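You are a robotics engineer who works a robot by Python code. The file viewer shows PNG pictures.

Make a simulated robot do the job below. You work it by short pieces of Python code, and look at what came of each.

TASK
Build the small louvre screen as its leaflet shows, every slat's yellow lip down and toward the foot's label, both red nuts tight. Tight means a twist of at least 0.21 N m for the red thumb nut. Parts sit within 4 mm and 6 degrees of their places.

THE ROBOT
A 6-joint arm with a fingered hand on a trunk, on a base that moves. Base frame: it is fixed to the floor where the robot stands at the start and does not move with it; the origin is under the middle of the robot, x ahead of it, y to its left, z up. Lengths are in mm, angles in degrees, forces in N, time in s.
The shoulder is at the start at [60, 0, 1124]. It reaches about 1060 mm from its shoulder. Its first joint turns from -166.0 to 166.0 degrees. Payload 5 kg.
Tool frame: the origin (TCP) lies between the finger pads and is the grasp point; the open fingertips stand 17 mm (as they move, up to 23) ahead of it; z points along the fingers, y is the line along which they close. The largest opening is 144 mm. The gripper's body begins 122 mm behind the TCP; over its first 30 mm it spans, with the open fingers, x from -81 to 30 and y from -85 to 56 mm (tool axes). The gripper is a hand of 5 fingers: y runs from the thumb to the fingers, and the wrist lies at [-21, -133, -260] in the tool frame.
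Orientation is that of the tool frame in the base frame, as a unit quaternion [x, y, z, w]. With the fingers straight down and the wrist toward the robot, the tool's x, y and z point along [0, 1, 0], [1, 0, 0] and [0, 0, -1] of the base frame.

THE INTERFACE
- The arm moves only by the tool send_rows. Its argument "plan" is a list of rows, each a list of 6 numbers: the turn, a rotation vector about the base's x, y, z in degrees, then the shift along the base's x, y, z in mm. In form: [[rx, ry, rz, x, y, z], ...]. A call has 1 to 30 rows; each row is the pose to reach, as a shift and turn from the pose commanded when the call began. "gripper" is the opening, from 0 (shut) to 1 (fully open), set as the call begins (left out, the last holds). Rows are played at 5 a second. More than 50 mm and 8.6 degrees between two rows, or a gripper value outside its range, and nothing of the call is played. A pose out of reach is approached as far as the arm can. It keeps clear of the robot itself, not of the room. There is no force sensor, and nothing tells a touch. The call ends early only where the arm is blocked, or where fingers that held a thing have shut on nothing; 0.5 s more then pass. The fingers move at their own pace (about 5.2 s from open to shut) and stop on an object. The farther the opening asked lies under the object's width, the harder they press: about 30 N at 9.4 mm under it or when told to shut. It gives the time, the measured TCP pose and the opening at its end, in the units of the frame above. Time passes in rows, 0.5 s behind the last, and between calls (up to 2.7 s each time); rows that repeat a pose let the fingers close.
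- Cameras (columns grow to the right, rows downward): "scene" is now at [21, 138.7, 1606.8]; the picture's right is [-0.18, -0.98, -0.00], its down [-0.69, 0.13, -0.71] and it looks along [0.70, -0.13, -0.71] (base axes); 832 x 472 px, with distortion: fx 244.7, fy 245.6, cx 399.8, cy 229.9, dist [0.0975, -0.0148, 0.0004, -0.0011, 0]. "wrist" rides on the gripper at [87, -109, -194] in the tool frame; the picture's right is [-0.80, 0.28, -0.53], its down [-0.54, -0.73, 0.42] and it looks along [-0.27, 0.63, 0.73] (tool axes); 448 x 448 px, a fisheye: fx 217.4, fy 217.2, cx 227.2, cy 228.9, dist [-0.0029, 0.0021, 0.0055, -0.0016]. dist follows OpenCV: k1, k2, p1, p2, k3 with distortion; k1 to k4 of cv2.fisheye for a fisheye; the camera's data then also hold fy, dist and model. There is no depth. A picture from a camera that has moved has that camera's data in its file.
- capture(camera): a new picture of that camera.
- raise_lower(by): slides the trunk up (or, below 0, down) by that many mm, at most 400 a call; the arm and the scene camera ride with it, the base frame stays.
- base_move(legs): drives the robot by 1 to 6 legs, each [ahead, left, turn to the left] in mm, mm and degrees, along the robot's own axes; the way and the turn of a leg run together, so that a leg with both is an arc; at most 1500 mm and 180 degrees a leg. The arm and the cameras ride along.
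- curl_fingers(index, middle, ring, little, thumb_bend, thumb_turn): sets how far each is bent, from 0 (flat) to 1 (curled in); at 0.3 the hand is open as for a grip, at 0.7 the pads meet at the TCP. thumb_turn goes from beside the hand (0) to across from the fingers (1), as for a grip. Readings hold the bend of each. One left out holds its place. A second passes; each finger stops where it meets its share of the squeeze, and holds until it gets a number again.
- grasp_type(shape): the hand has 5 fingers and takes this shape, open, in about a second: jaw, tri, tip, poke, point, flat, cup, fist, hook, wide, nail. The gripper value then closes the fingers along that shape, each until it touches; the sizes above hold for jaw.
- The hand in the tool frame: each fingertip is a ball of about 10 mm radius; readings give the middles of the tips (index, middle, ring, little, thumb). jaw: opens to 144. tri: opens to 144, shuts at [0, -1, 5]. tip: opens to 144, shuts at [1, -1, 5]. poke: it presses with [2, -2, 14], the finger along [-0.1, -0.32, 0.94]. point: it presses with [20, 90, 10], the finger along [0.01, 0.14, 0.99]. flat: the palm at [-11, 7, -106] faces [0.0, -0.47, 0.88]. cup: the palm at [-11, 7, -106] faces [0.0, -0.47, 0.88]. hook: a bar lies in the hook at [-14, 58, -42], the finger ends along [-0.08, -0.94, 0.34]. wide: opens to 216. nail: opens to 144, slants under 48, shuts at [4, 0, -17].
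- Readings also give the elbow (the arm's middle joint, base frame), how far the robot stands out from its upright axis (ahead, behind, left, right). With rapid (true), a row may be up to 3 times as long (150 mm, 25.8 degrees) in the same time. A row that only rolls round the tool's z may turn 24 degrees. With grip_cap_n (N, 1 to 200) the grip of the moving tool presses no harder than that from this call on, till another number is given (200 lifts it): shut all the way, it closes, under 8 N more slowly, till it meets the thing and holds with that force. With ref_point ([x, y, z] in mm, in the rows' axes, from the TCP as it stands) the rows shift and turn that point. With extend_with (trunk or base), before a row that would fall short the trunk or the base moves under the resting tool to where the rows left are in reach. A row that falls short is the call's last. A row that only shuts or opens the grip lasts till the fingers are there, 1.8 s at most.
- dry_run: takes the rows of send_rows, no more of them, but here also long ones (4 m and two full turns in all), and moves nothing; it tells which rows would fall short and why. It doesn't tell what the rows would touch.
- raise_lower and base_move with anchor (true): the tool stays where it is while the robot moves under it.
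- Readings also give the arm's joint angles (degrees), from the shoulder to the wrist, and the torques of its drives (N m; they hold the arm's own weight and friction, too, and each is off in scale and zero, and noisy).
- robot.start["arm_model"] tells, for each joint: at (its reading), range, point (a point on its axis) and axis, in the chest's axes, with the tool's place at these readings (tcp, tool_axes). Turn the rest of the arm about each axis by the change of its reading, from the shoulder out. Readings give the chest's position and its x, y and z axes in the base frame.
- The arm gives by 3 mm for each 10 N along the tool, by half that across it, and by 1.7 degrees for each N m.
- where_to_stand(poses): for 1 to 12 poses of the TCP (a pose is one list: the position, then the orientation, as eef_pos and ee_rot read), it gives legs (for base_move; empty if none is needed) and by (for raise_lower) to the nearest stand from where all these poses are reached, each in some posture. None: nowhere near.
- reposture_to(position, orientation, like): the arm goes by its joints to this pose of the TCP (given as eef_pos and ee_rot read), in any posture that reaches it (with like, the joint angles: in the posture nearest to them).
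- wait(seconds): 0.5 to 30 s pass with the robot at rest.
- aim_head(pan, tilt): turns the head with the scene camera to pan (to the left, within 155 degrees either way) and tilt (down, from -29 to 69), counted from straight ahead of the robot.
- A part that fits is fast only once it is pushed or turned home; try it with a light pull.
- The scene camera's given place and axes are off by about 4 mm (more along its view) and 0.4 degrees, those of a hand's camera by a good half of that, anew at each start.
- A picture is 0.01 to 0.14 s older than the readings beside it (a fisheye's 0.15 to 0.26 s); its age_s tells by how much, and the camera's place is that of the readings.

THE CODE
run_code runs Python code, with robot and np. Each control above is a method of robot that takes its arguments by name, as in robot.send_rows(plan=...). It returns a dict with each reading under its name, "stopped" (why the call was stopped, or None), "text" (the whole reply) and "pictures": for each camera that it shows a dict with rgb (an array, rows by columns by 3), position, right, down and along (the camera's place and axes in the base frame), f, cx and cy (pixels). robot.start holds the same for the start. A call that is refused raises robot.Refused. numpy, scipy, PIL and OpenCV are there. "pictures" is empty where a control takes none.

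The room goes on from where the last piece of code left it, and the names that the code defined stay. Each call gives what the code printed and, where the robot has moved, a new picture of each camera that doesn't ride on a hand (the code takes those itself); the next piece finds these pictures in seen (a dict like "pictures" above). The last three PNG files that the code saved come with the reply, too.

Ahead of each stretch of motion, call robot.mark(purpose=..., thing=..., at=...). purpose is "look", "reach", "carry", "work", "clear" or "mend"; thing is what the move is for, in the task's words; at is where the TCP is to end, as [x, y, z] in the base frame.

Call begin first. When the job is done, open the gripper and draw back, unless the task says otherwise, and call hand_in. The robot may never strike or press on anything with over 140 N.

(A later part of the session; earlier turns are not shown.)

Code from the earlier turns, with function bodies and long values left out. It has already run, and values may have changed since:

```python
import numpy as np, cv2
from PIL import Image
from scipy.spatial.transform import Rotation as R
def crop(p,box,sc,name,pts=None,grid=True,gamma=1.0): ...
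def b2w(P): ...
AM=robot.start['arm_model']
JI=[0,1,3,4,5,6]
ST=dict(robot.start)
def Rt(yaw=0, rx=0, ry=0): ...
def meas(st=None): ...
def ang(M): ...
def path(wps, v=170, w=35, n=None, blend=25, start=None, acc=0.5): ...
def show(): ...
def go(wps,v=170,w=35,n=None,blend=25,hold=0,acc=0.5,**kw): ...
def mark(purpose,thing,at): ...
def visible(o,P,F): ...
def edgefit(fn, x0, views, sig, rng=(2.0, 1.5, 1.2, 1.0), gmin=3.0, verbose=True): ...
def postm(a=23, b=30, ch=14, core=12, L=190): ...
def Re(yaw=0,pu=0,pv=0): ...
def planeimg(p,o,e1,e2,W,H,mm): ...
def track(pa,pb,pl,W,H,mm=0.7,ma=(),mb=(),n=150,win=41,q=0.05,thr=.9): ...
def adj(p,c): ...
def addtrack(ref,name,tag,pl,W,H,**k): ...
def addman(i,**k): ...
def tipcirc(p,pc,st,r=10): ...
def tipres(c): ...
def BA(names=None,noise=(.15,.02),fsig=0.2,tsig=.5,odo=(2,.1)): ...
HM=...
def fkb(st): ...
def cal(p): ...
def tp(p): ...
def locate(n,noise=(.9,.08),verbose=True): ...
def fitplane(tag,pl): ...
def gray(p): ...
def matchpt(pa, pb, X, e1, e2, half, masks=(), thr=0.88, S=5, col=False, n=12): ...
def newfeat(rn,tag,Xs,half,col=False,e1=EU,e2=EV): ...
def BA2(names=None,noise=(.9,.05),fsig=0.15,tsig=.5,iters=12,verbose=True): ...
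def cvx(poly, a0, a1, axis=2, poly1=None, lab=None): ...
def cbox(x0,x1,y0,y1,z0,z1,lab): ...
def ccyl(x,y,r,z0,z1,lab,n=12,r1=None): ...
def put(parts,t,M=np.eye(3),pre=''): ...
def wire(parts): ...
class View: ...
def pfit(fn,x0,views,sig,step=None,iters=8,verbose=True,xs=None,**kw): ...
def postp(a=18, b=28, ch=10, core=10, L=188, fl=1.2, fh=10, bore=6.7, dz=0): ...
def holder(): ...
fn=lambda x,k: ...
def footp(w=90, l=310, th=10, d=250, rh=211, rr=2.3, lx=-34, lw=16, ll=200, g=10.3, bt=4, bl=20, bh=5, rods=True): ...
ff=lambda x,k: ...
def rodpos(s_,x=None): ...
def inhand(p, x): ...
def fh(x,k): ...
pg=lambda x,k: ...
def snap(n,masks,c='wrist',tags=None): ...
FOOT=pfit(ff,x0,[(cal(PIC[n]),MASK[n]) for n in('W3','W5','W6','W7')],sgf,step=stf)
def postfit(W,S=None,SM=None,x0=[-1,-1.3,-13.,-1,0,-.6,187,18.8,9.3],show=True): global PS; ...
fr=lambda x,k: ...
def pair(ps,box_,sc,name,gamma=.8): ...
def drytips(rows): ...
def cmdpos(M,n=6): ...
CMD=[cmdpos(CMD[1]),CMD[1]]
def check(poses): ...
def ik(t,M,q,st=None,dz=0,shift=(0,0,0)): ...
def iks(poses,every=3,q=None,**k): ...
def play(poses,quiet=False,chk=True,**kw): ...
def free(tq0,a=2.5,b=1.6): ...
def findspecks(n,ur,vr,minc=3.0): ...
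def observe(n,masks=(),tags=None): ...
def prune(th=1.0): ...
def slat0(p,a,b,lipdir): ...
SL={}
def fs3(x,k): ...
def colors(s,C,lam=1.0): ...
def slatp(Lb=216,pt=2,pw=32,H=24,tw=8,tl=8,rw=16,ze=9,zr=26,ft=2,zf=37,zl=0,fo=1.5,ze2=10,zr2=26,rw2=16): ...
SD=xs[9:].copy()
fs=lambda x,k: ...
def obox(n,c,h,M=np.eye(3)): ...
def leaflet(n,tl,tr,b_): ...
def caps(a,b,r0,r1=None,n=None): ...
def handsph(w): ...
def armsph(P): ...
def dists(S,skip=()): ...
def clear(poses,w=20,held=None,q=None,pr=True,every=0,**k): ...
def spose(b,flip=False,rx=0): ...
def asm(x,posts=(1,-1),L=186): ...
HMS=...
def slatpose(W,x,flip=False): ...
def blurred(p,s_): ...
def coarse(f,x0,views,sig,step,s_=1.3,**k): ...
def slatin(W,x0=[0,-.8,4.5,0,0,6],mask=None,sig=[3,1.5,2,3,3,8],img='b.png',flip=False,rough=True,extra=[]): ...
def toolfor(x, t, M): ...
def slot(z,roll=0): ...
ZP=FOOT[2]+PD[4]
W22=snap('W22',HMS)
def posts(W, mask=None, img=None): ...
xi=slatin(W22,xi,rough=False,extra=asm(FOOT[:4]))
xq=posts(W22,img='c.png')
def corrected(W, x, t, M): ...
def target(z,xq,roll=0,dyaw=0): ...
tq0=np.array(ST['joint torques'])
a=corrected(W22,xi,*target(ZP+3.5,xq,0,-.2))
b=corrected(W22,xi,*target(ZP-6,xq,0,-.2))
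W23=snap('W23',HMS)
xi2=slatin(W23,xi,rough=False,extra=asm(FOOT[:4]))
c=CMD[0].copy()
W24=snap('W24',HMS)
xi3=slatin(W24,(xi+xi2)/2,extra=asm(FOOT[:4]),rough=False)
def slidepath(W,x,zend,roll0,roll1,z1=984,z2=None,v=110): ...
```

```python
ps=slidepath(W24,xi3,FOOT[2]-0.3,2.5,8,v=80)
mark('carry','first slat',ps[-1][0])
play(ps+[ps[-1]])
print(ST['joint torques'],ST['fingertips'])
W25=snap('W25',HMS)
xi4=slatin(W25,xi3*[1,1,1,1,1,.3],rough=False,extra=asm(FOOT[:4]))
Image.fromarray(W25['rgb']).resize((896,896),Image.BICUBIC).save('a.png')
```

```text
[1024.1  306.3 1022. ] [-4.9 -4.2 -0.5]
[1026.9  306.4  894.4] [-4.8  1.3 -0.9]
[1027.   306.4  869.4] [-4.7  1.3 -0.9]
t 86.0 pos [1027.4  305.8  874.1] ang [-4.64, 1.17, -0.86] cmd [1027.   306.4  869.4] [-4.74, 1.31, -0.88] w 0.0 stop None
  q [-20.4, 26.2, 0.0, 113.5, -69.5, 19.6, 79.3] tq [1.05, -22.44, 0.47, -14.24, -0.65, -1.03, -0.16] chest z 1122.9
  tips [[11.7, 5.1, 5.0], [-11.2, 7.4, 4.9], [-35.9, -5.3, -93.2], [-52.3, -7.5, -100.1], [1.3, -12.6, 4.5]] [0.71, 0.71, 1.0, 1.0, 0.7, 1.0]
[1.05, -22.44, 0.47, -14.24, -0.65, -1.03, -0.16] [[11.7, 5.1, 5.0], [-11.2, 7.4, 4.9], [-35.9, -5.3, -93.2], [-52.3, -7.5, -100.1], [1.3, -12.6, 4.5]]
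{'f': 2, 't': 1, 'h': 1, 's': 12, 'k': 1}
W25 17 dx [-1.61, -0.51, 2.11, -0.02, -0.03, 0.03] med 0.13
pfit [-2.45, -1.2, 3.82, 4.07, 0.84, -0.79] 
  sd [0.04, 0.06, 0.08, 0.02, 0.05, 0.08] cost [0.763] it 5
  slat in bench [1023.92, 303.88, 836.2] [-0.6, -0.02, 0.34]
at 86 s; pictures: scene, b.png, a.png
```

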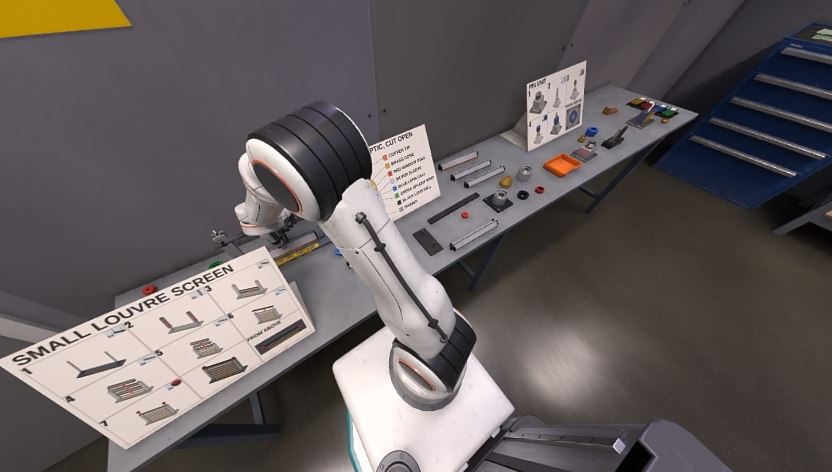

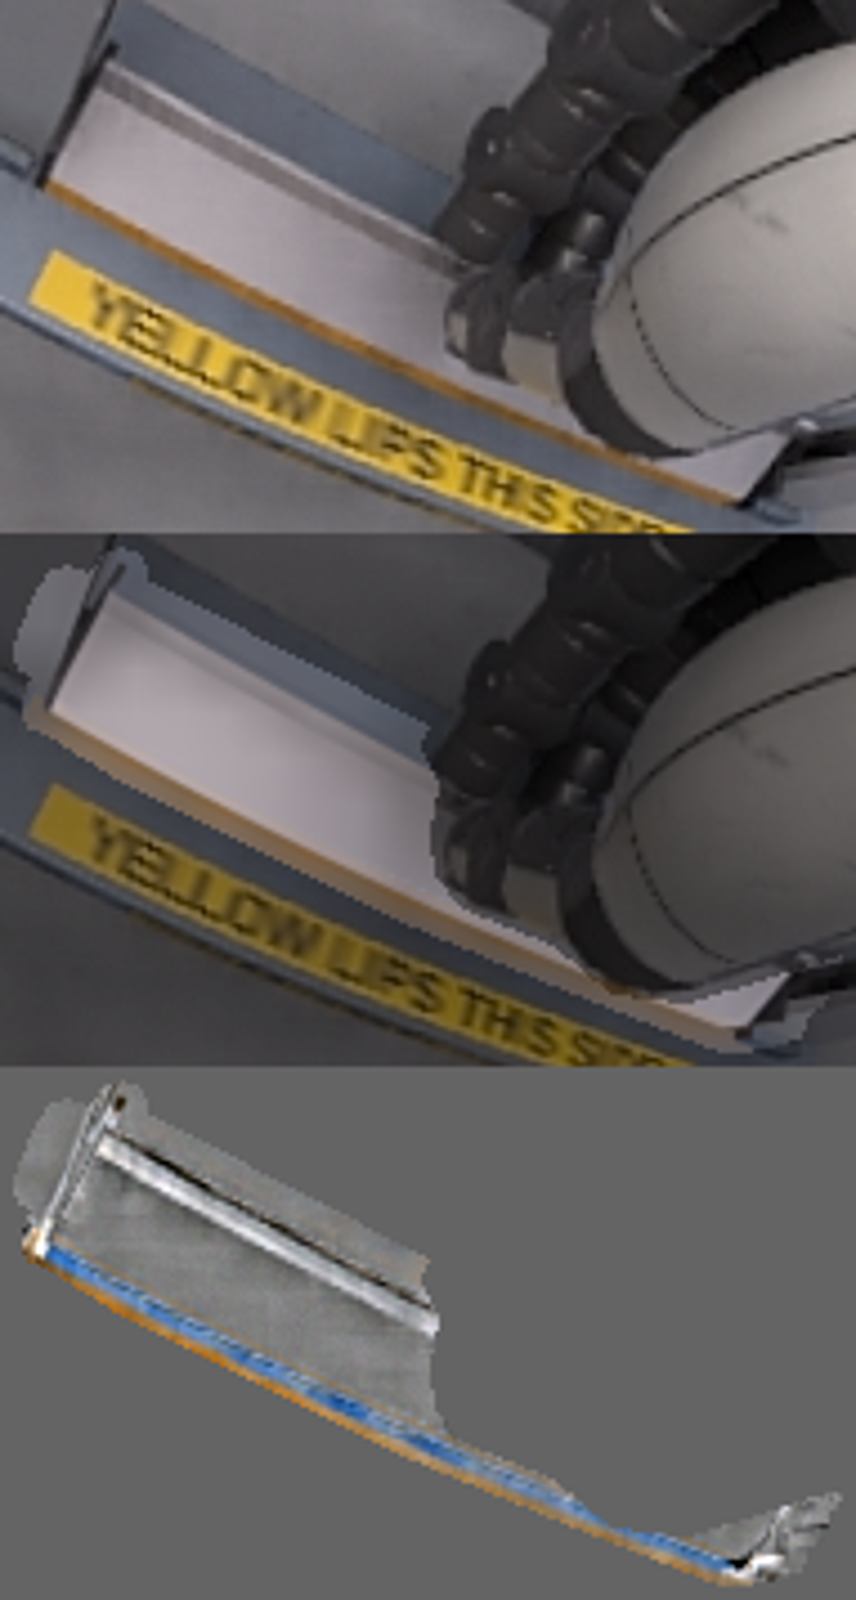

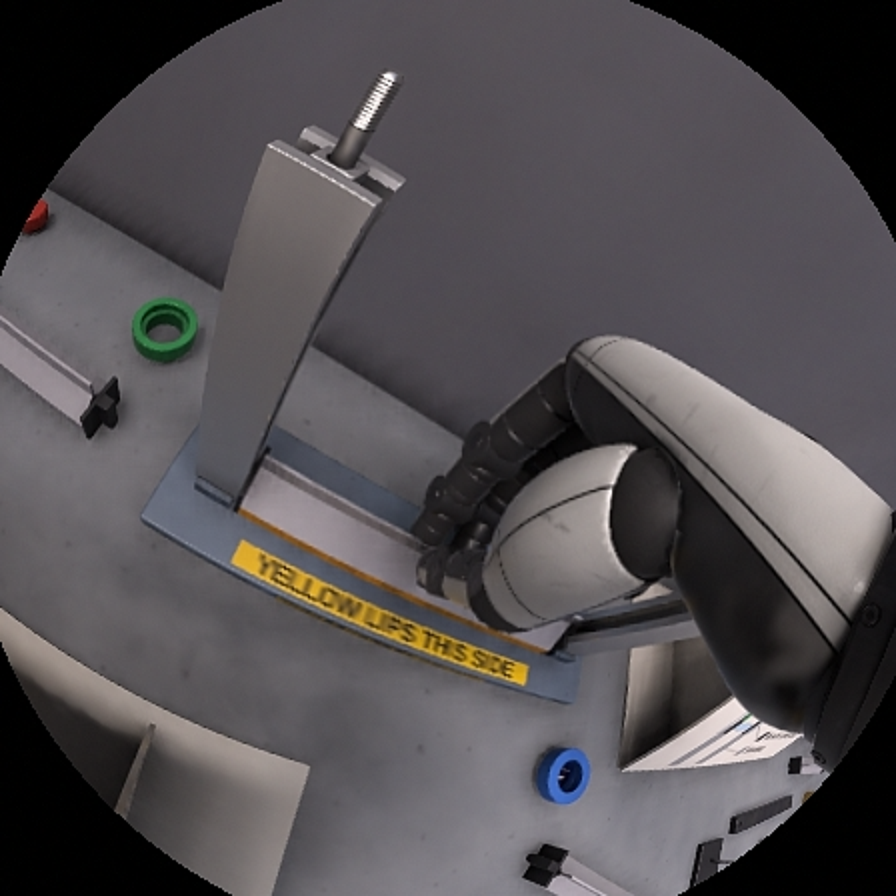

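```python
def fseat(x,k):
    o=FOOT[:3]+np.r_[x[0],x[1],0]; Mf=Re(FOOT[3]+x[2])
    return asm(np.r_[o,FOOT[3]+x[2]])+put(slatp(*SD),o+Mf@[x[3],x[4],x[5]],Mf@Re(0,x[6],x[7]),'S')
for z0 in (0,4):
    x=pfit(fseat,np.zeros(8),[(cal(W25),HMS)],[2,2,1,1,1,4,2,3],step=[.3,.3,.2,.3,.3,.3,.2,.8],xs=[0,0,0,0,0,z0,0,0],iters=12)
    pfit.V[0].img().save('a%d.png'%z0)
print(tp(W25)[0],meas()[0])
```

```text
pfit [0.16, 0.6, -0.03, -0.36, 0.9, 2.1, 0.19, 2.56] 
  sd [0.01, 0.01, 0.01, 0.03, 0.03, 0.04, 0.02, 0.05] cost [0.576] it 11
pfit [0.15, 0.61, -0.04, -0.79, 0.85, 1.51, -0.14, 4.7] 
  sd [0.01, 0.01, 0.01, 0.03, 0.03, 0.05, 0.03, 0.07] cost [0.569] it 11
[1027.5  306.3  873.9] [1027.4  305.8  874.1]
at 86 s; pictures: a0.png, a4.png
```

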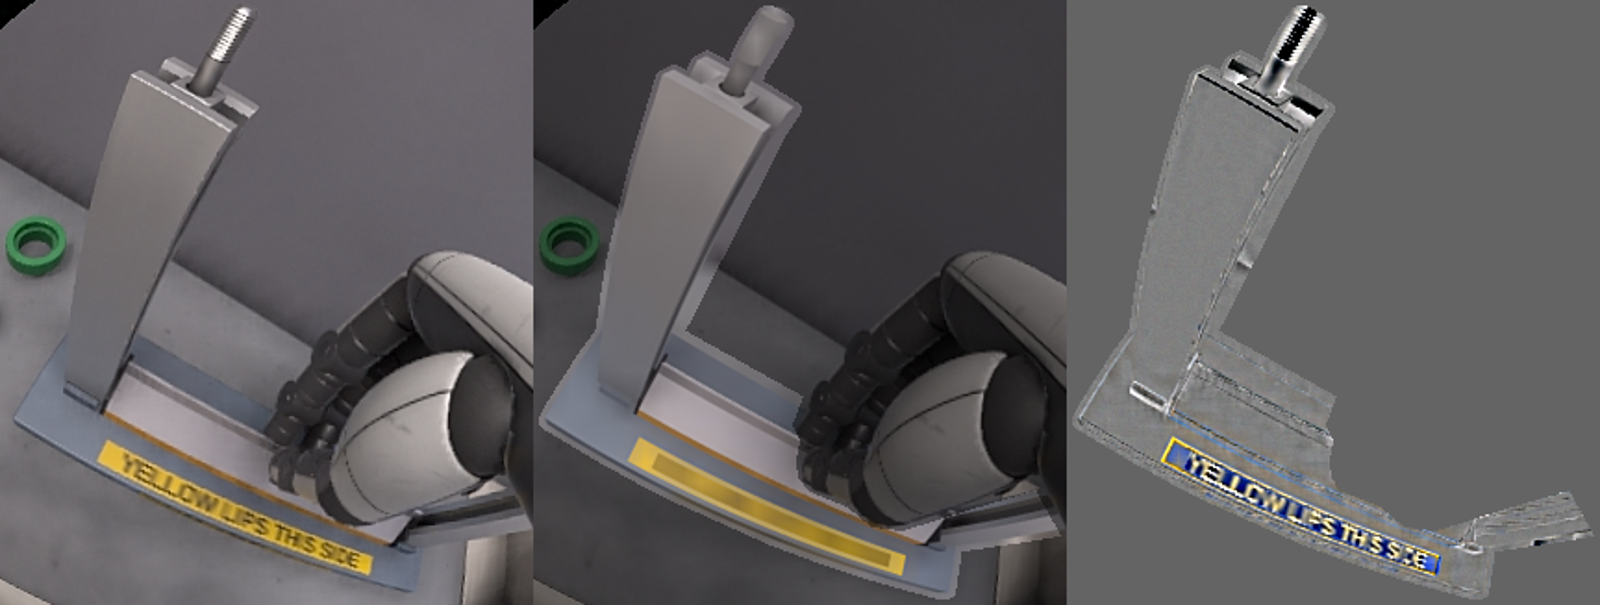

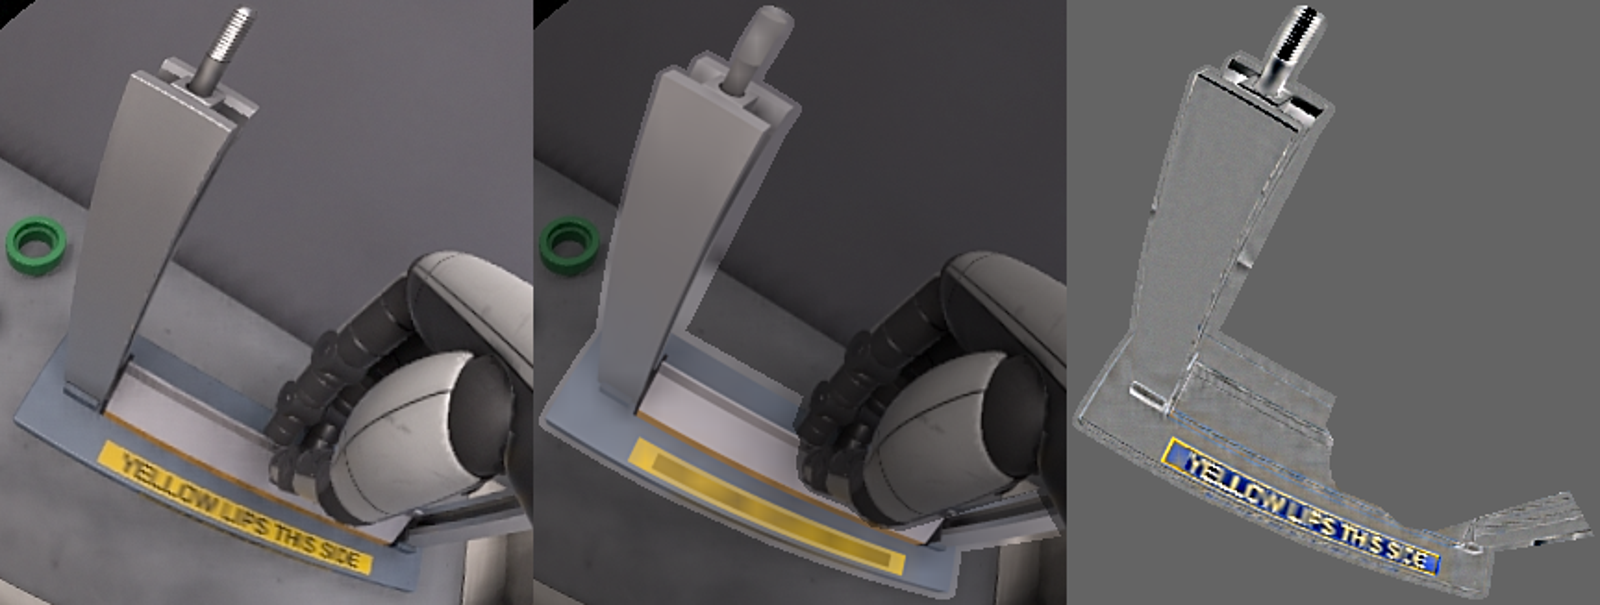

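```python
print(robot.start['arm_model'])
q0=np.array(ST['joint angles'])
for rx in (10,14,18,22):
    g,M=spose('G',rx=rx)
    ps=path([(np.array([1020,305,1085.]),Rt(0,5)),(np.array([1010,470,1110.]),Rt(90,rx)),(g+[0,0,200],M),(g,M)])
    print(rx); clear(ps,w=20); 
```

```text
{'at': [78.06, 23.93, 0.0, 86.26, 17.38, 79.03, -115.7], 'range': [[-164.0, 164.0], [-84.0, 118.0], [0.0, 0.0], [2.0, 147.0], [-164.0, 164.0], [-164.0, 164.0], [-172.0, 172.0]], 'point': [[59.9, 1.2, -171.4], [59.9, 1.4, 0.2], [68.8, -40.6, 97.3], [96.9, -173.6, 307.9], [125.2, -307.4, 299.5], [179.4, -563.7, 203.5], [221.5, -563.8, 147.6]], 'axis': [[0.0001, -0.0012, -1.0], [0.9784, 0.2069, -0.0002], [0.0, 0.0, 0.0], [0.9784, 0.2069, -0.0002], [0.1942, -0.9187, -0.344], [0.9241, -0.3756, 0.0706], [0.6018, -0.0013, -0.7987]], 'slides': [False, False, False, False, False, False, False], 'tcp': [312.7, -542.8, -56.7], 'tool_axes': [[0.0001, 1.0, -0.0015], [1.0, -0.0001, -0.0001], [-0.0001, -0.0015, -1.0]]}
10
no ik 26 [1012.5  542.7 1084.9]
no ik 27 [1012.9  554.4 1080.9]
no ik 28 [1013.3  566.1 1076.9]
no ik 29 [1013.7  577.7 1072.9]
no ik 30 [1014.1  589.4 1068.8]
no ik 31 [1014.5  601.1 1064.8]
no ik 32 [1014.9  612.8 1060.8]
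no ik 33 [1015.2  620.7 1047.2]
no ik 34 [1015.2  621.7 1016.2]
no ik 35 [1015.2  621.7  982.7]
no ik 36 [1015.2  621.7  949.2]
no ik 37 [1015.2  621.7  915.7]
no ik 38 [1015.2  621.7  884.1]
no ik 39 [1015.2  621.7  864.3]
no ik 40 [1015.2  621.7  857.7]
41 rows; clear {('hand', 'wall'): (26, 40), ('hand', 'postR'): (35, 3), ('arm', 'louvre'): (14, 40), ('arm', 'wall'): (6, 25), ('hand', 'table'): (19, 40)} 
  qmin [-136.    11.7   39.   206.4  -39.9 -353.3] qmax [-116.4   84.2  140.5  277.1   77.1  -88.8] qend [-136.    84.2   39.   249.    61.  -347.5] maxstep [ 1.3  8.4 14.4 10.5 12.2 13.1]
14
no ik 26 [1012.3  542.6 1084.9]
no ik 27 [1012.7  554.3 1080.9]
no ik 28 [1013.1  565.9 1076.9]
no ik 29 [1013.5  577.6 1072.8]
no ik 30 [1013.8  589.3 1068.8]
no ik 31 [1014.2  601.  1064.7]
no ik 32 [1014.6  612.7 1060.7]
no ik 33 [1014.8  620.7 1047.2]
no ik 34 [1014.9  621.7 1016.3]
no ik 35 [1014.9  621.7  982.7]
no ik 36 [1014.9  621.7  949.2]
no ik 37 [1014.9  621.7  915.7]
no ik 38 [1014.9  621.7  884.1]
no ik 39 [1014.9  621.7  864.2]
no ik 40 [1014.9  621.7  857.6]
41 rows; clear {('hand', 'wall'): (31, 14), ('hand', 'postR'): (35, 3), ('arm', 'louvre'): (15, 40), ('arm', 'wall'): (17, 25), ('hand', 'table'): (18, 40)} 
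  qmin [-136.9   11.8   39.   206.4  -39.9 -352.3] qmax [-116.5   84.   140.5  272.4   75.8  -88.8] qend [-136.9   84.    39.   247.4   59.6 -346.1] maxstep [ 1.2  7.2 12.2 10.5 10.5 13.1]
18
no ik 26 [1012.2  542.3 1085. ]
no ik 27 [1012.5  554.  1080.9]
no ik 28 [1012.9  565.8 1076.8]
no ik 29 [1013.2  577.5 1072.8]
no ik 30 [1013.6  589.2 1068.7]
no ik 31 [1014.   600.9 1064.7]
no ik 32 [1014.3  612.6 1060.6]
no ik 33 [1014.5  620.6 1047.3]
no ik 34 [1014.6  621.7 1016.4]
no ik 35 [1014.6  621.7  982.8]
no ik 36 [1014.6  621.7  949.3]
no ik 37 [1014.6  621.7  915.7]
no ik 38 [1014.6  621.7  884. ]
no ik 39 [1014.6  621.7  864.1]
no ik 40 [1014.6  621.7  857.5]
41 rows; clear {('hand', 'wall'): (29, 14), ('hand', 'postR'): (35, 3), ('arm', 'louvre'): (15, 40), ('hand', 'rodL'): (40, 14), ('arm', 'wall'): (29, 25), ('hand', 'louvrestrut15'): (36, 39), ('hand', 'table'): (16, 40)} 
  qmin [-137.8   11.9   39.   206.4  -39.9 -351.1] qmax [-116.5   84.   140.5  268.2   74.6  -88.8] qend [-137.8   84.    39.   245.8   58.3 -344.6] maxstep [ 1.1  6.7 11.7 10.5  9.6 13.1]
22
no ik 26 [1012.  542. 1085.]
no ik 27 [1012.4  553.8 1080.9]
no ik 28 [1012.7  565.5 1076.8]
no ik 29 [1013.   577.2 1072.8]
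no ik 30 [1013.4  589.  1068.7]
no ik 31 [1013.7  600.7 1064.6]
no ik 32 [1014.   612.4 1060.6]
no ik 33 [1014.3  620.6 1047.5]
no ik 34 [1014.3  621.7 1016.6]
no ik 35 [1014.3  621.7  983. ]
no ik 36 [1014.3  621.7  949.4]
no ik 37 [1014.3  621.7  915.7]
no ik 38 [1014.3  621.7  884. ]
no ik 39 [1014.3  621.7  864. ]
no ik 40 [1014.3  621.7  857.3]
41 rows; clear {('hand', 'wall'): (28, 13), ('hand', 'postR'): (35, 3), ('arm', 'louvre'): (15, 40), ('hand', 'rodL'): (39, 14), ('hand', 'louvrestrut15'): (31, 40), ('hand', 'table'): (14, 40)} 
  qmin [-138.8   12.    39.   206.4  -39.9 -349.8] qmax [-116.6   83.9  140.5  264.3   73.5  -88.8] qend [-138.8   83.9   39.   244.2   57.  -342.9] maxstep [ 1.1  7.2 12.6 10.5 10.3 13.1]
at 86 s; pictures: none, as the robot has not moved
```

```python
q0=np.array(AM['at'],float)
print(ik(*meas(),np.array(ST['joint angles']))[:2],ST['joint angles'])
def clear(poses,w=20,held=None,q=None,pr=True,every=0,**k):
    q=np.array(ST['joint angles']) if q is None else q; H=handsph(w); best={}; Q=[]; bad=[]
    for i,(t,M) in enumerate(poses):
        q,e,P=ik(t,M,q,**k); Q.append(q[JI])
        if e>1: bad.append(i)
        if every and i%every==0: print(i,t,ang(M),q[JI],'elbow',P[2],'wrist',P[4])
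        for nm,S in(('hand',np.c_[H[:,:3]@M.T+t,H[:,3]]),('arm',armsph(P)))+((('part',np.c_[held[:,:3]@M.T+t,held[:,3]]),) if held is not None else ()):
            for n,d in dists(S).items():
                if d<best.get((nm,n),(40,))[0]: best[(nm,n)]=(round(d),i)
    Q=np.array(Q)
    if pr: print(len(poses),'rows;',('NO IK %s'%bad if bad else ''),'clear',best,'\n  qmin',Q.min(0),'qmax',Q.max(0),'qend',Q[-1],'maxstep',np.abs(np.diff(Q,axis=0)).max(0) if len(Q)>1 else '')
    clear.best=best; clear.Q=Q; clear.bad=bad
    return q
for sh in ((0,0,0),(0,200,0),(0,350,0)):
  for rx in (14,20):
    g,M=spose('G',rx=rx)
    ps=path([(np.array([1020,305,1085.]),Rt(0,5)),(np.array([1010,470,1110.]),Rt(90,rx)),(g+[0,0,200],M),(g,M)])
    print(sh,rx); clear(ps,w=20,shift=sh); 
```

```text
(array([-20.2,  26. ,   0. , 113.4, -68.5,  19.3,  78.2]), np.float64(1.4210854715202004e-13)) [-20.4, 26.2, 0.0, 113.5, -69.5, 19.6, 79.3]
(0, 0, 0) 14
41 rows; NO IK [26, 27, 28, 29, 30, 31, 32, 33, 34, 35, 36, 37, 38, 39, 40] clear {('hand', 'wall'): (31, 14), ('hand', 'postR'): (35, 3), ('arm', 'louvre'): (15, 40), ('arm', 'wall'): (17, 25), ('hand', 'table'): (18, 40)} 
  qmin [ -38.4    9.5   11.8  -66.7   19.5 -187.3] qmax [-18.   81.8 113.3  -0.7 135.2  76.2] qend [ -38.4   81.8   11.8  -25.7  119.1 -181.1] maxstep [ 1.2  7.2 12.2 10.5 10.5 13.1]
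(0, 0, 0) 20
41 rows; NO IK [26, 27, 28, 29, 30, 31, 32, 33, 34, 35, 36, 37, 38, 39, 40] clear {('hand', 'wall'): (29, 14), ('hand', 'postR'): (35, 3), ('arm', 'louvre'): (15, 40), ('hand', 'rodL'): (39, 14), ('arm', 'wall'): (35, 25), ('hand', 'louvrestrut15'): (34, 40), ('hand', 'table'): (15, 40)} 
  qmin [ -39.9    9.7   11.8  -66.7   19.5 -185.5] qmax [-18.1  81.7 113.3  -6.9 133.5  76.2] qend [ -39.9   81.7   11.8  -28.1  117.1 -178.7] maxstep [ 1.1  7.  12.2 10.5 10.  13.1]
(0, 200, 0) 14
41 rows;  clear {('hand', 'wall'): (31, 14), ('hand', 'postR'): (35, 3), ('arm', 'louvre'): (17, 0), ('arm', 'wall'): (4, 31), ('hand', 'table'): (18, 40)} 
  qmin [ -25.8    6.    42.   -40.9    3.8 -203.3] qmax [  5.7  58.4 119.    5.8 137.3  19.3] qend [ -25.8   58.4   55.8  -22.8  104.8 -188.9] maxstep [ 1.5  3.4  4.1 12.5  7.2 14.7]
(0, 200, 0) 20
41 rows;  clear {('hand', 'wall'): (29, 14), ('hand', 'postR'): (35, 3), ('arm', 'louvre'): (17, 0), ('hand', 'rodL'): (39, 14), ('arm', 'wall'): (34, 31), ('hand', 'louvrestrut15'): (34, 40), ('hand', 'table'): (15, 40)} 
  qmin [ -27.     6.1   53.6  -33.1    3.8 -193. ] qmax [  5.7  52.6 119.    1.4 121.5  19.3] qend [ -27.    52.6   65.6  -19.3   92.  -182.5] maxstep [ 1.6  3.4  3.3 12.5  6.3 14.7]
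(0, 350, 0) 14
41 rows;  clear {('hand', 'wall'): (31, 14), ('hand', 'postR'): (35, 3), ('arm', 'louvre'): (15, 0), ('arm', 'wall'): (10, 32), ('hand', 'table'): (18, 40)} 
  qmin [ -14.1   11.7   62.6 -149.4 -127.    41.8] qmax [  22.9   48.7  112.7 -122.   -12.9  156.9] qend [ -14.1   48.7   73.4 -144.9  -96.2   41.8] maxstep [ 1.7  3.1  3.1  9.1  6.1 11. ]
(0, 350, 0) 20
41 rows;  clear {('hand', 'wall'): (29, 14), ('hand', 'postR'): (35, 3), ('arm', 'louvre'): (15, 0), ('hand', 'rodL'): (39, 14), ('arm', 'wall'): (39, 30), ('hand', 'louvrestrut15'): (34, 40), ('hand', 'table'): (15, 40)} 
  qmin [ -14.8   11.7   70.9 -150.7 -114.2   37.8] qmax [  22.9   43.6  112.7 -122.   -12.9  156.9] qend [ -14.8   43.6   81.5 -150.7  -84.6   37.8] maxstep [ 1.9  3.1  3.1  9.1  6.1 11. ]
at 86 s; pictures: none, as the robot has not moved
```

```python
up=(np.array([1020,300,1075.]),Rt(-5,2))
for b,sh,sg in (('B',(0,0,0),-1),('B',(0,0,0),1),('B',(0,-270,0),1),('B',(0,-270,0),-1),('C',(0,0,0),-1),('C',(0,-270,0),-1)):
    g,M=spose(b); y=SL[b][2]%360-(360 if sg<0 else 0)
    mid=(up[0]+g)/2; mid[2]=1075
    ps=path([up,(mid,Rt(y/2)),(g+[0,0,120],M),(g,M)])
    print(b,sh,sg); clear(ps,w=20,shift=sh)
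```

```text
B (0, 0, 0) -1
41 rows;  clear {('hand', 'wall'): (40, 0), ('hand', 'postR'): (32, 3), ('arm', 'louvre'): (24, 0), ('hand', 'rodR'): (39, 14), ('hand', 'table'): (23, 40)} 
  qmin [-24.8   6.3  99.5 -67.2  19.6  31.6] qmax [ 14.3  29.6 113.4 -19.  119.5 161.3] qend [ 14.3  29.6 111.2 -19.   90.2 161.3] maxstep [ 2.9  3.5  2.1  8.5  5.7 10.5]
B (0, 0, 0) 1
35 rows;  clear {('hand', 'wall'): (40, 0), ('hand', 'postR'): (32, 3), ('arm', 'louvre'): (24, 0), ('hand', 'table'): (23, 34)} 
  qmin [ -20.2    0.7  104.9  -67.2   19.6 -203.9] qmax [ 15.2  29.6 114.5  24.4 110.6  76.8] qend [  14.3   29.6  111.2  -19.    90.2 -198.7] maxstep [ 3.1  3.5  2.5 11.8  6.6 18.4]
B (0, -270, 0) 1
35 rows;  clear {('hand', 'wall'): (40, 0), ('hand', 'postR'): (32, 3), ('arm', 'louvre'): (24, 0), ('hand', 'table'): (23, 34)} 
  qmin [ -43.7    9.9   74.5  -56.9   36.9 -176.6] qmax [-15.5  44.9 109.6  24.2  99.8  68.8] qend [ -16.9   30.5  109.6    2.    83.7 -176.3] maxstep [ 2.2  3.8  5.7 10.2  6.8 16.1]
B (0, -270, 0) -1
41 rows;  clear {('hand', 'wall'): (40, 0), ('hand', 'postR'): (32, 3), ('arm', 'louvre'): (24, 0), ('hand', 'rodR'): (39, 14), ('hand', 'table'): (23, 40)} 
  qmin [-47.2  19.5  64.5 -74.7  45.3  46.7] qmax [-16.8  44.9 109.6   2.  143.4 183.8] qend [-16.9  30.5 109.6   2.   83.7 183.7] maxstep [2.1 3.3 4.  5.6 5.9 7.4]
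C (0, 0, 0) -1
38 rows;  clear {('hand', 'wall'): (40, 0), ('hand', 'postR'): (32, 3), ('arm', 'louvre'): (24, 0), ('hand', 'rodR'): (29, 10), ('hand', 'table'): (23, 37)} 
  qmin [-20.2  -5.4  93.7 -67.3  19.6  31.7] qmax [ 48.2  38.9 121.2 -35.5 103.3 120.5] qend [ 48.2  38.9  95.1 -53.5  89.3 120.5] maxstep [ 3.8  3.5  4.   8.4  4.5 10.3]
C (0, -270, 0) -1
38 rows;  clear {('hand', 'wall'): (40, 0), ('hand', 'postR'): (32, 3), ('arm', 'louvre'): (24, 0), ('hand', 'rodR'): (29, 10), ('hand', 'table'): (23, 37)} 
  qmin [-43.8   2.4  74.5 -64.8  45.3  46.9] qmax [ 22.5  44.9 126.7 -36.8 110.2 144.4] qend [ 22.5  20.4 126.7 -36.8  81.1 144.4] maxstep [5.5 4.  4.  3.3 6.2 6.4]
at 86 s; pictures: none, as the robot has not moved
```

```python
g,M=spose('B'); yB=SL['B'][2]-360
c0=[CMD[0]+[-1,0,4],CMD[1]]
rel=[(CMD[0]+[-.5,0,2],CMD[1]),tuple(c0)]
ps=path([(c0[0]+[-2,0,35],Rt(-7,2)),(np.array([985,280,950.]),Rt(-30,2)),(np.array([915,205,970.]),Rt(-85)),(np.array([835,95,950.]),Rt(-160)),(g+[0,0,50],Rt(yB+4)),(g+[0,0,22],M)],v=150,w=40,start=c0,blend=30)
clear(rel+ps,w=30,every=5); print(check(rel+ps))
```

```text
0 [1026.5  306.4  871.4] [-4.7  1.3 -0.9] [-20.3  26.3 113.4 -68.9  19.4  78.8] elbow [ 621.9  196.5 1422.8] wrist [ 898.2  299.6 1134.8]
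5 [1004.3  293.1  929.4] [-18.6   2.   -0. ] [-22.5  18.4 114.8 -59.9  33.6  74.8] elbow [ 579.3  186.6 1446.4] wrist [ 879.9  312.5 1194. ]
10 [950.3 242.8 959.9] [-57.3   1.   -0.2] [-26.3  15.2 114.4 -62.7  65.4  93.9] elbow [ 558.9  187.6 1454.1] wrist [ 863.7  340.2 1222.4]
15 [903.3 188.9 967.1] [-96.   0.   0.] [-22.9  17.8 109.9 -59.2  89.4 108.1] elbow [ 576.   186.6 1447.8] wrist [ 896.   323.8 1227.2]
20 [862.  132.2 956.8] [-134.6    0.     0. ] [-12.5  21.1 107.  -50.6 102.1 123. ] elbow [ 602.   165.4 1439. ] wrist [ 940.6  242.  1216.9]
25 [823.   80.2 936.7] [-173.3    0.     0. ] [  1.6  22.9 107.7 -37.4 104.2 141.1] elbow [ 615.8  125.  1433.8] wrist [ 953.   116.8 1196.8]
30 [797.1  48.2 885.1] [154.6   0.    0. ] [ 14.1  26.6 111.1 -21.1  94.4 159.6] elbow [ 630.1   83.1 1422. ] wrist [ 926.7   10.2 1145.3]
32 rows;  clear {('hand', 'wall'): (36, 0), ('hand', 'table'): (35, 0), ('hand', 'postR'): (-3, 10), ('arm', 'louvre'): (20, 0), ('hand', 'rodR'): (13, 6)} 
  qmin [-26.3  15.  106.8 -68.9  19.4  70.5] qmax [ 14.3  27.1 115.6 -20.4 105.1 160.3] qend [ 14.3  27.1 111.1 -20.4  93.5 160.3] maxstep [3.1 2.7 1.  4.9 7.1 4.6]
would fall short: row 26, 27, 28, 29, 30 (row 26: joint 3 at its end (1 is at the shoulder); short by 10.0 mm and 228.0 degrees; another posture of the arm reaches the last pose; with extend_with the robot looks for a place from which the rows are in reach)
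fingertips at the last pose, as now bent (base frame): [[771.0, -166.0, 875.0], [785.0, -146.0, 875.0], [810.0, -137.0, 973.0], [823.0, -126.0, 980.0], [791.0, -168.0, 876.0]]
False
at 86 s; pictures: scene
```

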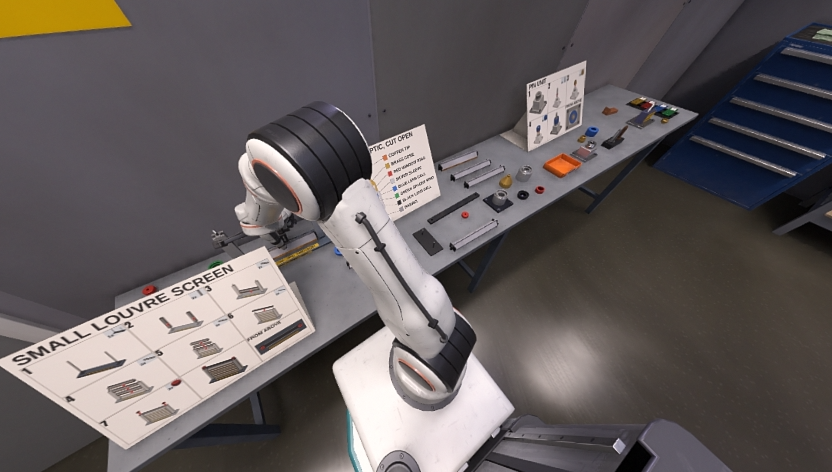

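```python
def torows(poses,c=None):
    c=c or CMD; out=[]; prev=np.zeros(3)
    for p,M in poses:
        r=R.from_matrix(M@c[1].T).as_rotvec(degrees=True); n=np.linalg.norm(r)
        if n>90:
            r2=r*(n-360)/n
            if np.linalg.norm(r2-prev)<np.linalg.norm(r-prev): r=r2
        prev=r; out.append(np.r_[b2w(r),b2w(p-c[0])].round(3).tolist())
    return out
ps=path([(c0[0]+[-2,0,35],Rt(-7,2)),(np.array([970,295,950.]),Rt(-32,2)),(np.array([880,225,970.]),Rt(-87)),(np.array([820,105,950.]),Rt(-160)),(g+[0,0,50],Rt(yB+4)),(g+[0,0,22],M)],v=150,w=40,start=c0,blend=30)
clear(rel+ps,w=30); print(check(rel+ps))
```

```text
32 rows;  clear {('hand', 'wall'): (36, 0), ('hand', 'table'): (35, 0), ('hand', 'postR'): (18, 5), ('arm', 'louvre'): (20, 0), ('hand', 'rodR'): (29, 5), ('hand', 'louvre'): (23, 10)} 
  qmin [-29.9  13.9 109.7 -68.9  19.4  71.2] qmax [ 14.3  27.1 116.5 -20.4 104.1 160.3] qend [ 14.3  27.1 111.1 -20.4  93.5 160.3] maxstep [3.3 2.7 1.2 4.8 7.6 5. ]
True
at 86 s; pictures: scene
```

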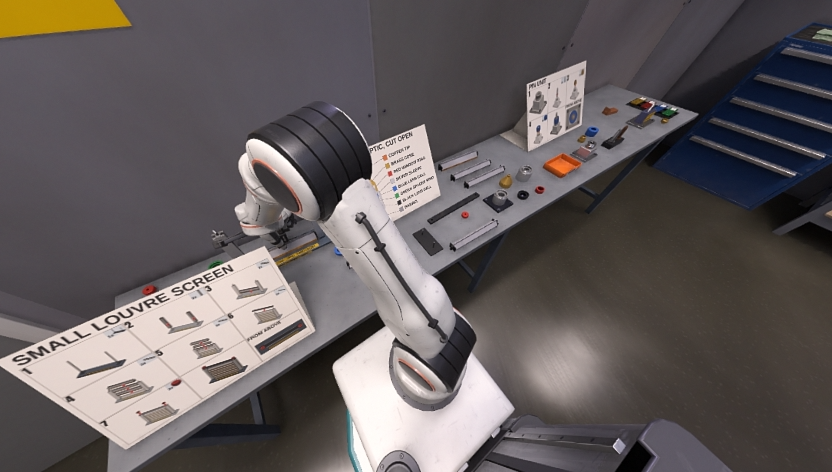

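```python
e=(c0[0]+[-3,3,38],Rt(-5,2))
mark('clear','first slat',e[0])
play(rel+path([e],v=120,start=c0),gripper=28/144)
W26=snap('W26',HM)
x=pfit(fseat,np.zeros(8),[(cal(W26),HM)],[2,2,1,1,1,4,2,3],step=[.3,.3,.2,.3,.3,.3,.2,.8],iters=12)
pfit.V[0].img().save('a.png')
```

```text
t 87.7 pos [1023.4  310.1  911.6] ang [-5.05, 2.08, -0.37] cmd [1023.   309.4  911.4] [-5.0, 2.0, 0.0] w 27.1 stop None
  q [-20.6, 21.7, 0.0, 113.1, -54.8, 22.6, 63.3] tq [2.18, -26.3, 0.75, -16.32, -0.87, -0.92, -0.36] chest z 1124.3
  tips [[13.0, 24.8, 5.6], [-12.6, 24.1, 5.1], [-35.9, -8.9, -81.3], [-52.1, -10.6, -89.0], [-0.9, -25.8, 3.8]] [0.62, 0.63, 0.96, 0.97, 0.63, 1.0]
{'o': 1, 'f': 1, 't': 1, 'h': 1, 's': 13, 'k': 1}
W26 18 dx [-1.62, -0.51, 1.74, -0.03, -0.0, 0.04] med 0.156
pfit [0.11, 0.44, 0.06, 0.42, 0.98, 0.97, 0.42, 0.49] 
  sd [0.01, 0.01, 0.01, 0.05, 0.04, 0.14, 0.05, 0.08] cost [0.556] it 7
at 88 s; pictures: scene, a.png
```

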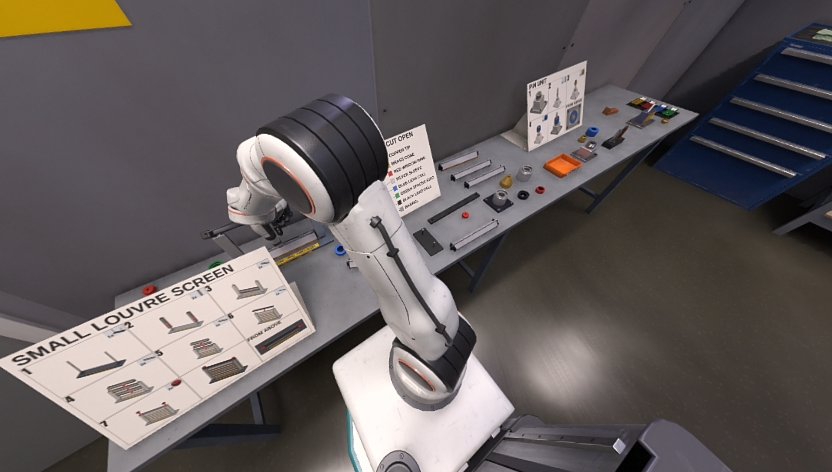

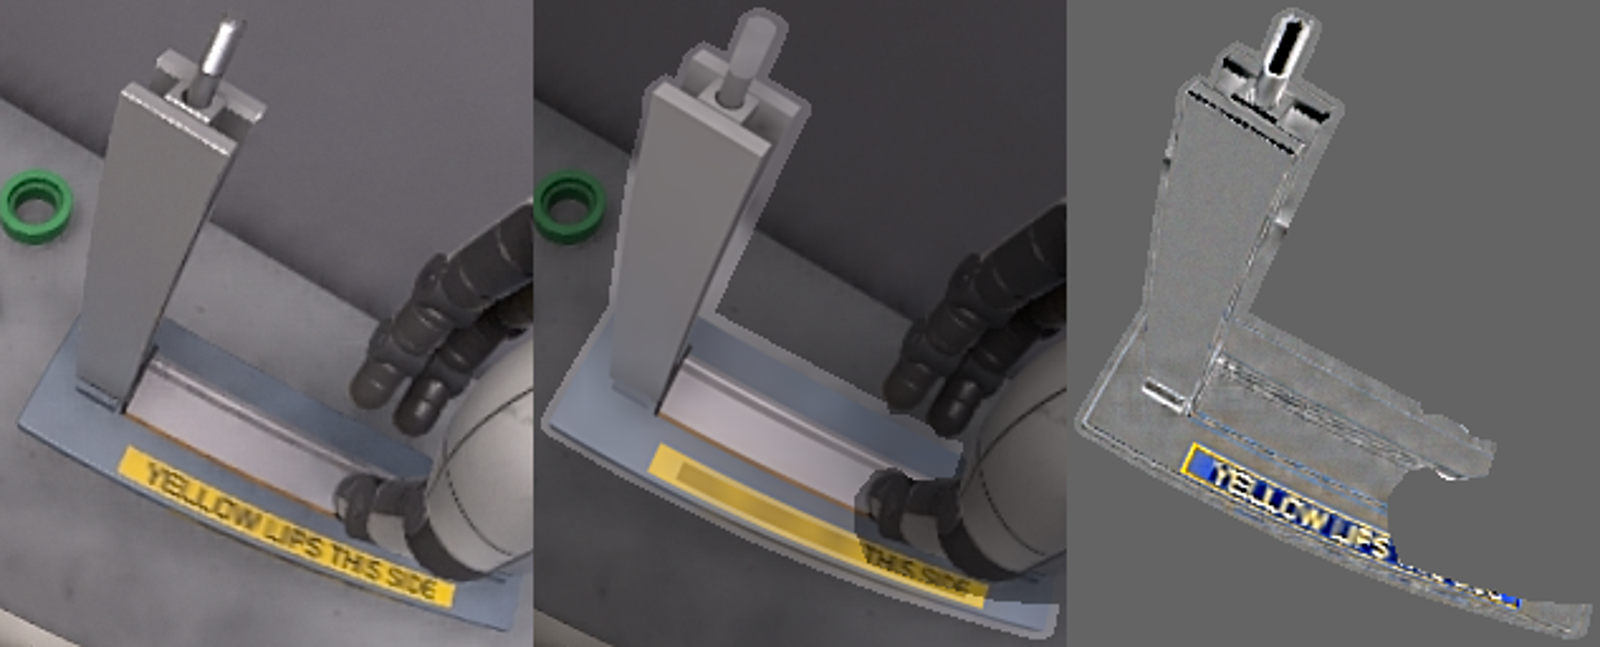

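```python
g,M=spose('B')
ps=path([(np.array([972,302,962.]),Rt(-30,2)),(np.array([885,228,985.]),Rt(-87)),(np.array([820,105,955.]),Rt(-160)),(g+[0,0,50],Rt(yB+4)),(g+[0,0,22],M)],v=150,w=41,blend=30)
ps+=[ps[-1]]
clear(ps,w=30)
assert min(v[0] for v in clear.best.values())>20
mark('reach','second slat',g); play(ps)
W27=snap('W27',HM)
print(SL['B']); xb=pfit(fs,SL['B'],[(cal(W27),HM)],[2,2,1],step=[.4,.4,.3]); pfit.V[0].img().save('b.png')
Image.fromarray(W27['rgb']).resize((896,896),Image.BICUBIC).save('a.png')
```

```text
29 rows;  clear {('hand', 'postR'): (23, 2), ('hand', 'rodR'): (33, 2), ('hand', 'louvre'): (31, 7)} 
  qmin [-30.1  13.  109.9 -62.3  23.4  65.3] qmax [ 14.5  27.1 116.  -20.3 104.7 160.2] qend [ 14.5  27.1 111.4 -20.3  93.2 160.2] maxstep [3.4 2.5 0.9 3.6 8.2 5.2]
t 94.3 pos [796.7  47.9 880.4] ang [153.67, -0.21, -0.09] cmd [797.   48.1 879.9] [153.69, 0.0, 0.0] w 27.1 stop None
  q [14.3, 27.0, 0.0, 111.3, -20.3, 93.6, 160.3] tq [1.12, -23.67, 0.07, -10.93, 0.1, 1.72, -0.23] chest z 1123.6
  tips [[13.0, 24.8, 5.6], [-12.6, 24.1, 5.1], [-35.4, -10.2, -79.3], [-51.5, -12.1, -88.7], [-0.9, -25.8, 3.8]] [0.62, 0.63, 0.95, 0.96, 0.63, 1.0]
{'f': 1, 't': 1, 'h': 3, 'c': 1, 's': 3}
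W27 9 dx [-1.61, -0.46, -0.36, -0.05, 0.04, -0.09] med 0.153
[799.2  47.  153.7]
pfit [798.68, 46.34, 153.83] 
  sd [0.03, 0.03, 0.02] cost [0.353] it 3
at 94 s; pictures: scene, b.png, a.png
```

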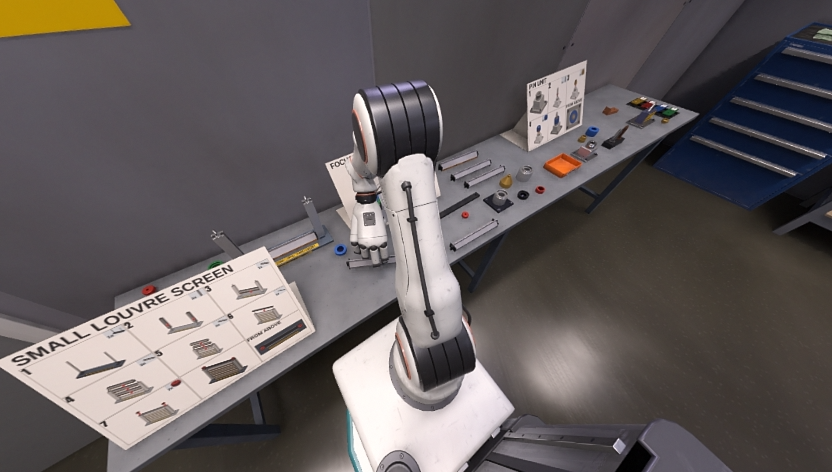

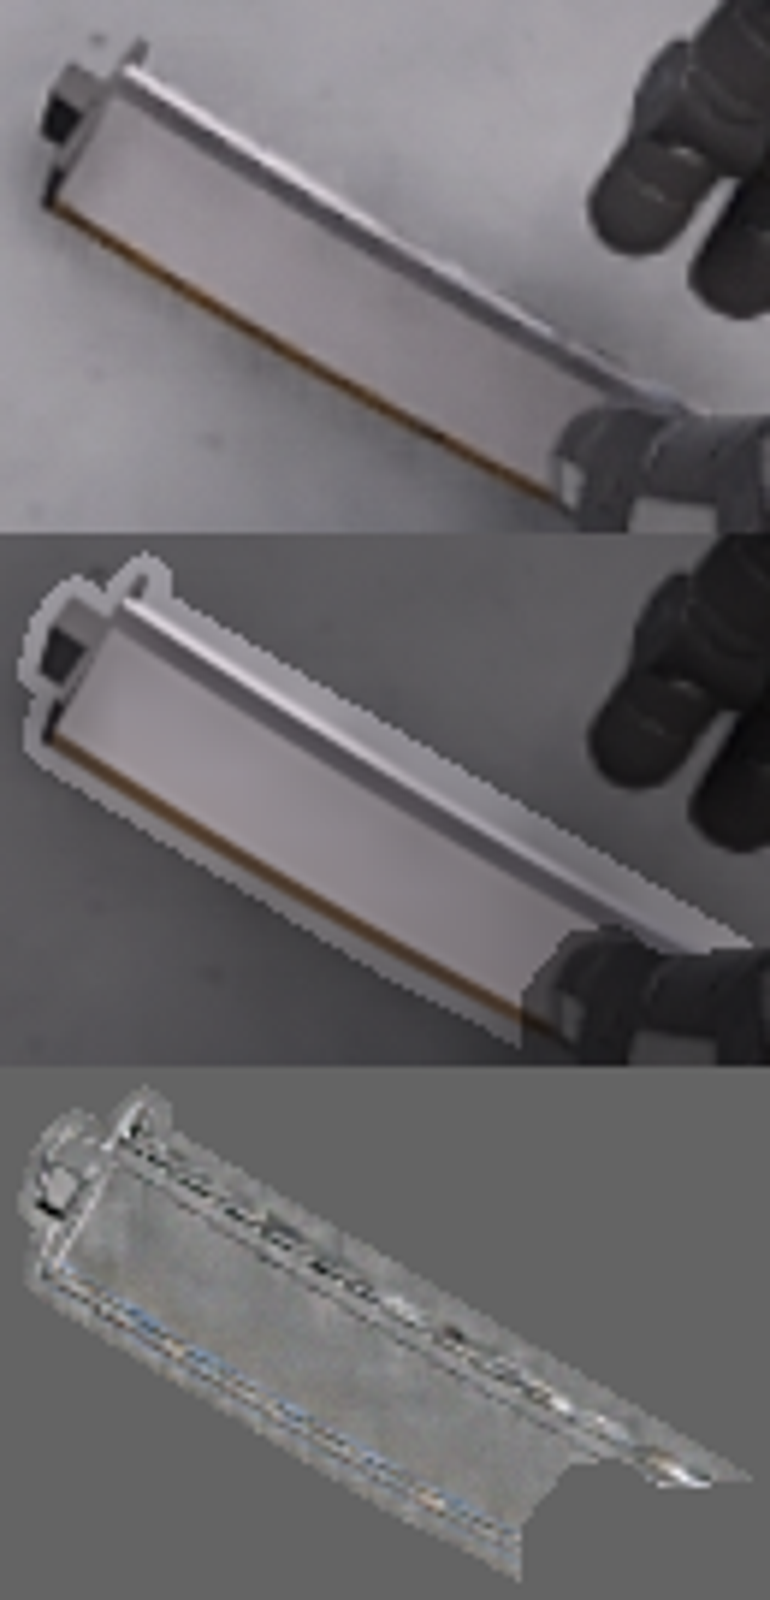

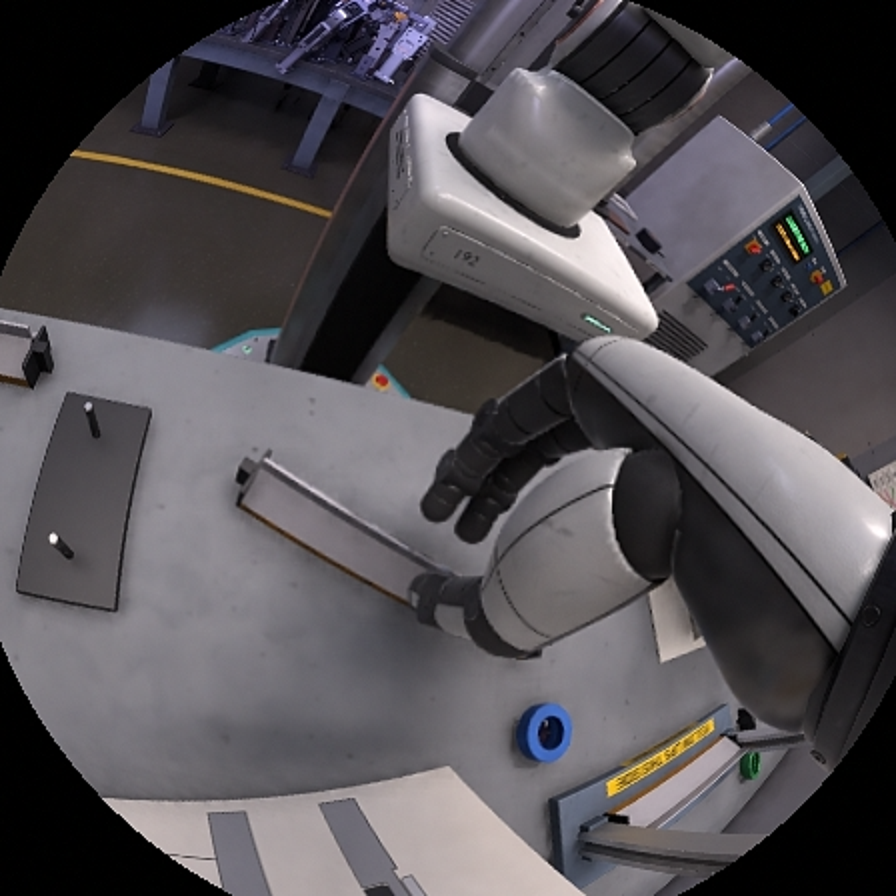

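```python
SL['B']=xb
def grab(b,W,name,lift=(0,0,30),rx=0,flip=False):
    g,M=spose(b,flip,rx); g=g-(tp(W)[0]-CMD[0]); print('grasp',g)
    mark('reach',name,g); go([(g,M)],v=80,gripper=14/144)
    play([(g,M)]*3,gripper=0,grip_cap_n=16)
    return g,M
g,M=grab('B',W27,'second slat')
mark('carry','second slat',np.array([1024,304,1062.]))
go([(g+[0,0,25],M)],v=100,hold=1)
W28=snap('W28',HMS); xi=slatin(W28,[0,-.8,4.5,1,0,4.5])
```

```text
grasp [797.2  48.8 857.5]
t 95.4 pos [798.5  48.5 855.6] ang [153.67, -0.21, -0.09] cmd [797.2  48.8 857.5] [153.83, 0.0, 0.0] w 14.5 stop None
  q [14.2, 29.8, 0.0, 111.1, -18.8, 90.2, 161.3] tq [2.32, -24.96, 0.39, -10.21, 0.1, 1.74, -0.25] chest z 1123.6
  tips [[12.0, 15.4, 4.8], [-11.6, 16.3, 5.8], [-34.9, -10.4, -78.6], [-52.2, -12.2, -89.1], [0.1, -16.1, 5.3]] [0.67, 0.67, 0.95, 0.97, 0.66, 1.0]
t 97.2 pos [797.7  47.9 859.1] ang [153.67, -0.31, -0.14] cmd [797.2  48.8 857.5] [153.83, 0.0, 0.0] w 1.3 stop None
  q [14.2, 29.8, 0.0, 111.1, -18.8, 90.5, 161.2] tq [2.29, -23.52, 0.21, -10.9, 0.08, 1.18, -0.38] chest z 1123.7
  tips [[11.4, 9.0, 4.9], [-13.0, 10.6, 5.6], [-34.7, -9.3, -90.2], [-52.2, -9.3, -98.1], [-0.3, -8.6, 3.0]] [0.7, 0.7, 1.0, 1.0, 0.7, 1.0]
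t 98.3 pos [797.7  48.6 882.8] ang [153.67, -0.21, -0.09] cmd [797.2  48.8 882.5] [153.83, 0.0, 0.0] w 0.5 stop None
  q [14.3, 26.7, 0.0, 111.4, -20.3, 93.7, 160.2] tq [1.18, -24.03, 0.13, -11.61, 0.05, 1.9, -0.29] chest z 1123.6
  tips [[11.4, 9.0, 4.9], [-13.0, 9.5, 4.7], [-36.2, -6.0, -92.7], [-52.8, -7.3, -99.9], [-0.3, -8.6, 3.0]] [0.7, 0.7, 1.0, 1.0, 0.7, 1.0]
{'f': 2, 't': 2, 'h': 3, 'c': 1, 's': 4, 'k': 1}
W28 13 dx [-0.94, -0.4, 0.7, 0.03, -0.05, -0.07] med 0.147
pfit [0.49, -0.37, 2.42, 0.66, 1.13, 7.8] 
  sd [0.03, 0.03, 0.05, 0.02, 0.03, 0.06] cost [0.345] it 11
  slat in bench [801.6, 43.73, 845.37] [154.33, 0.94, 7.72]
at 98 s; pictures: scene, b.png
```

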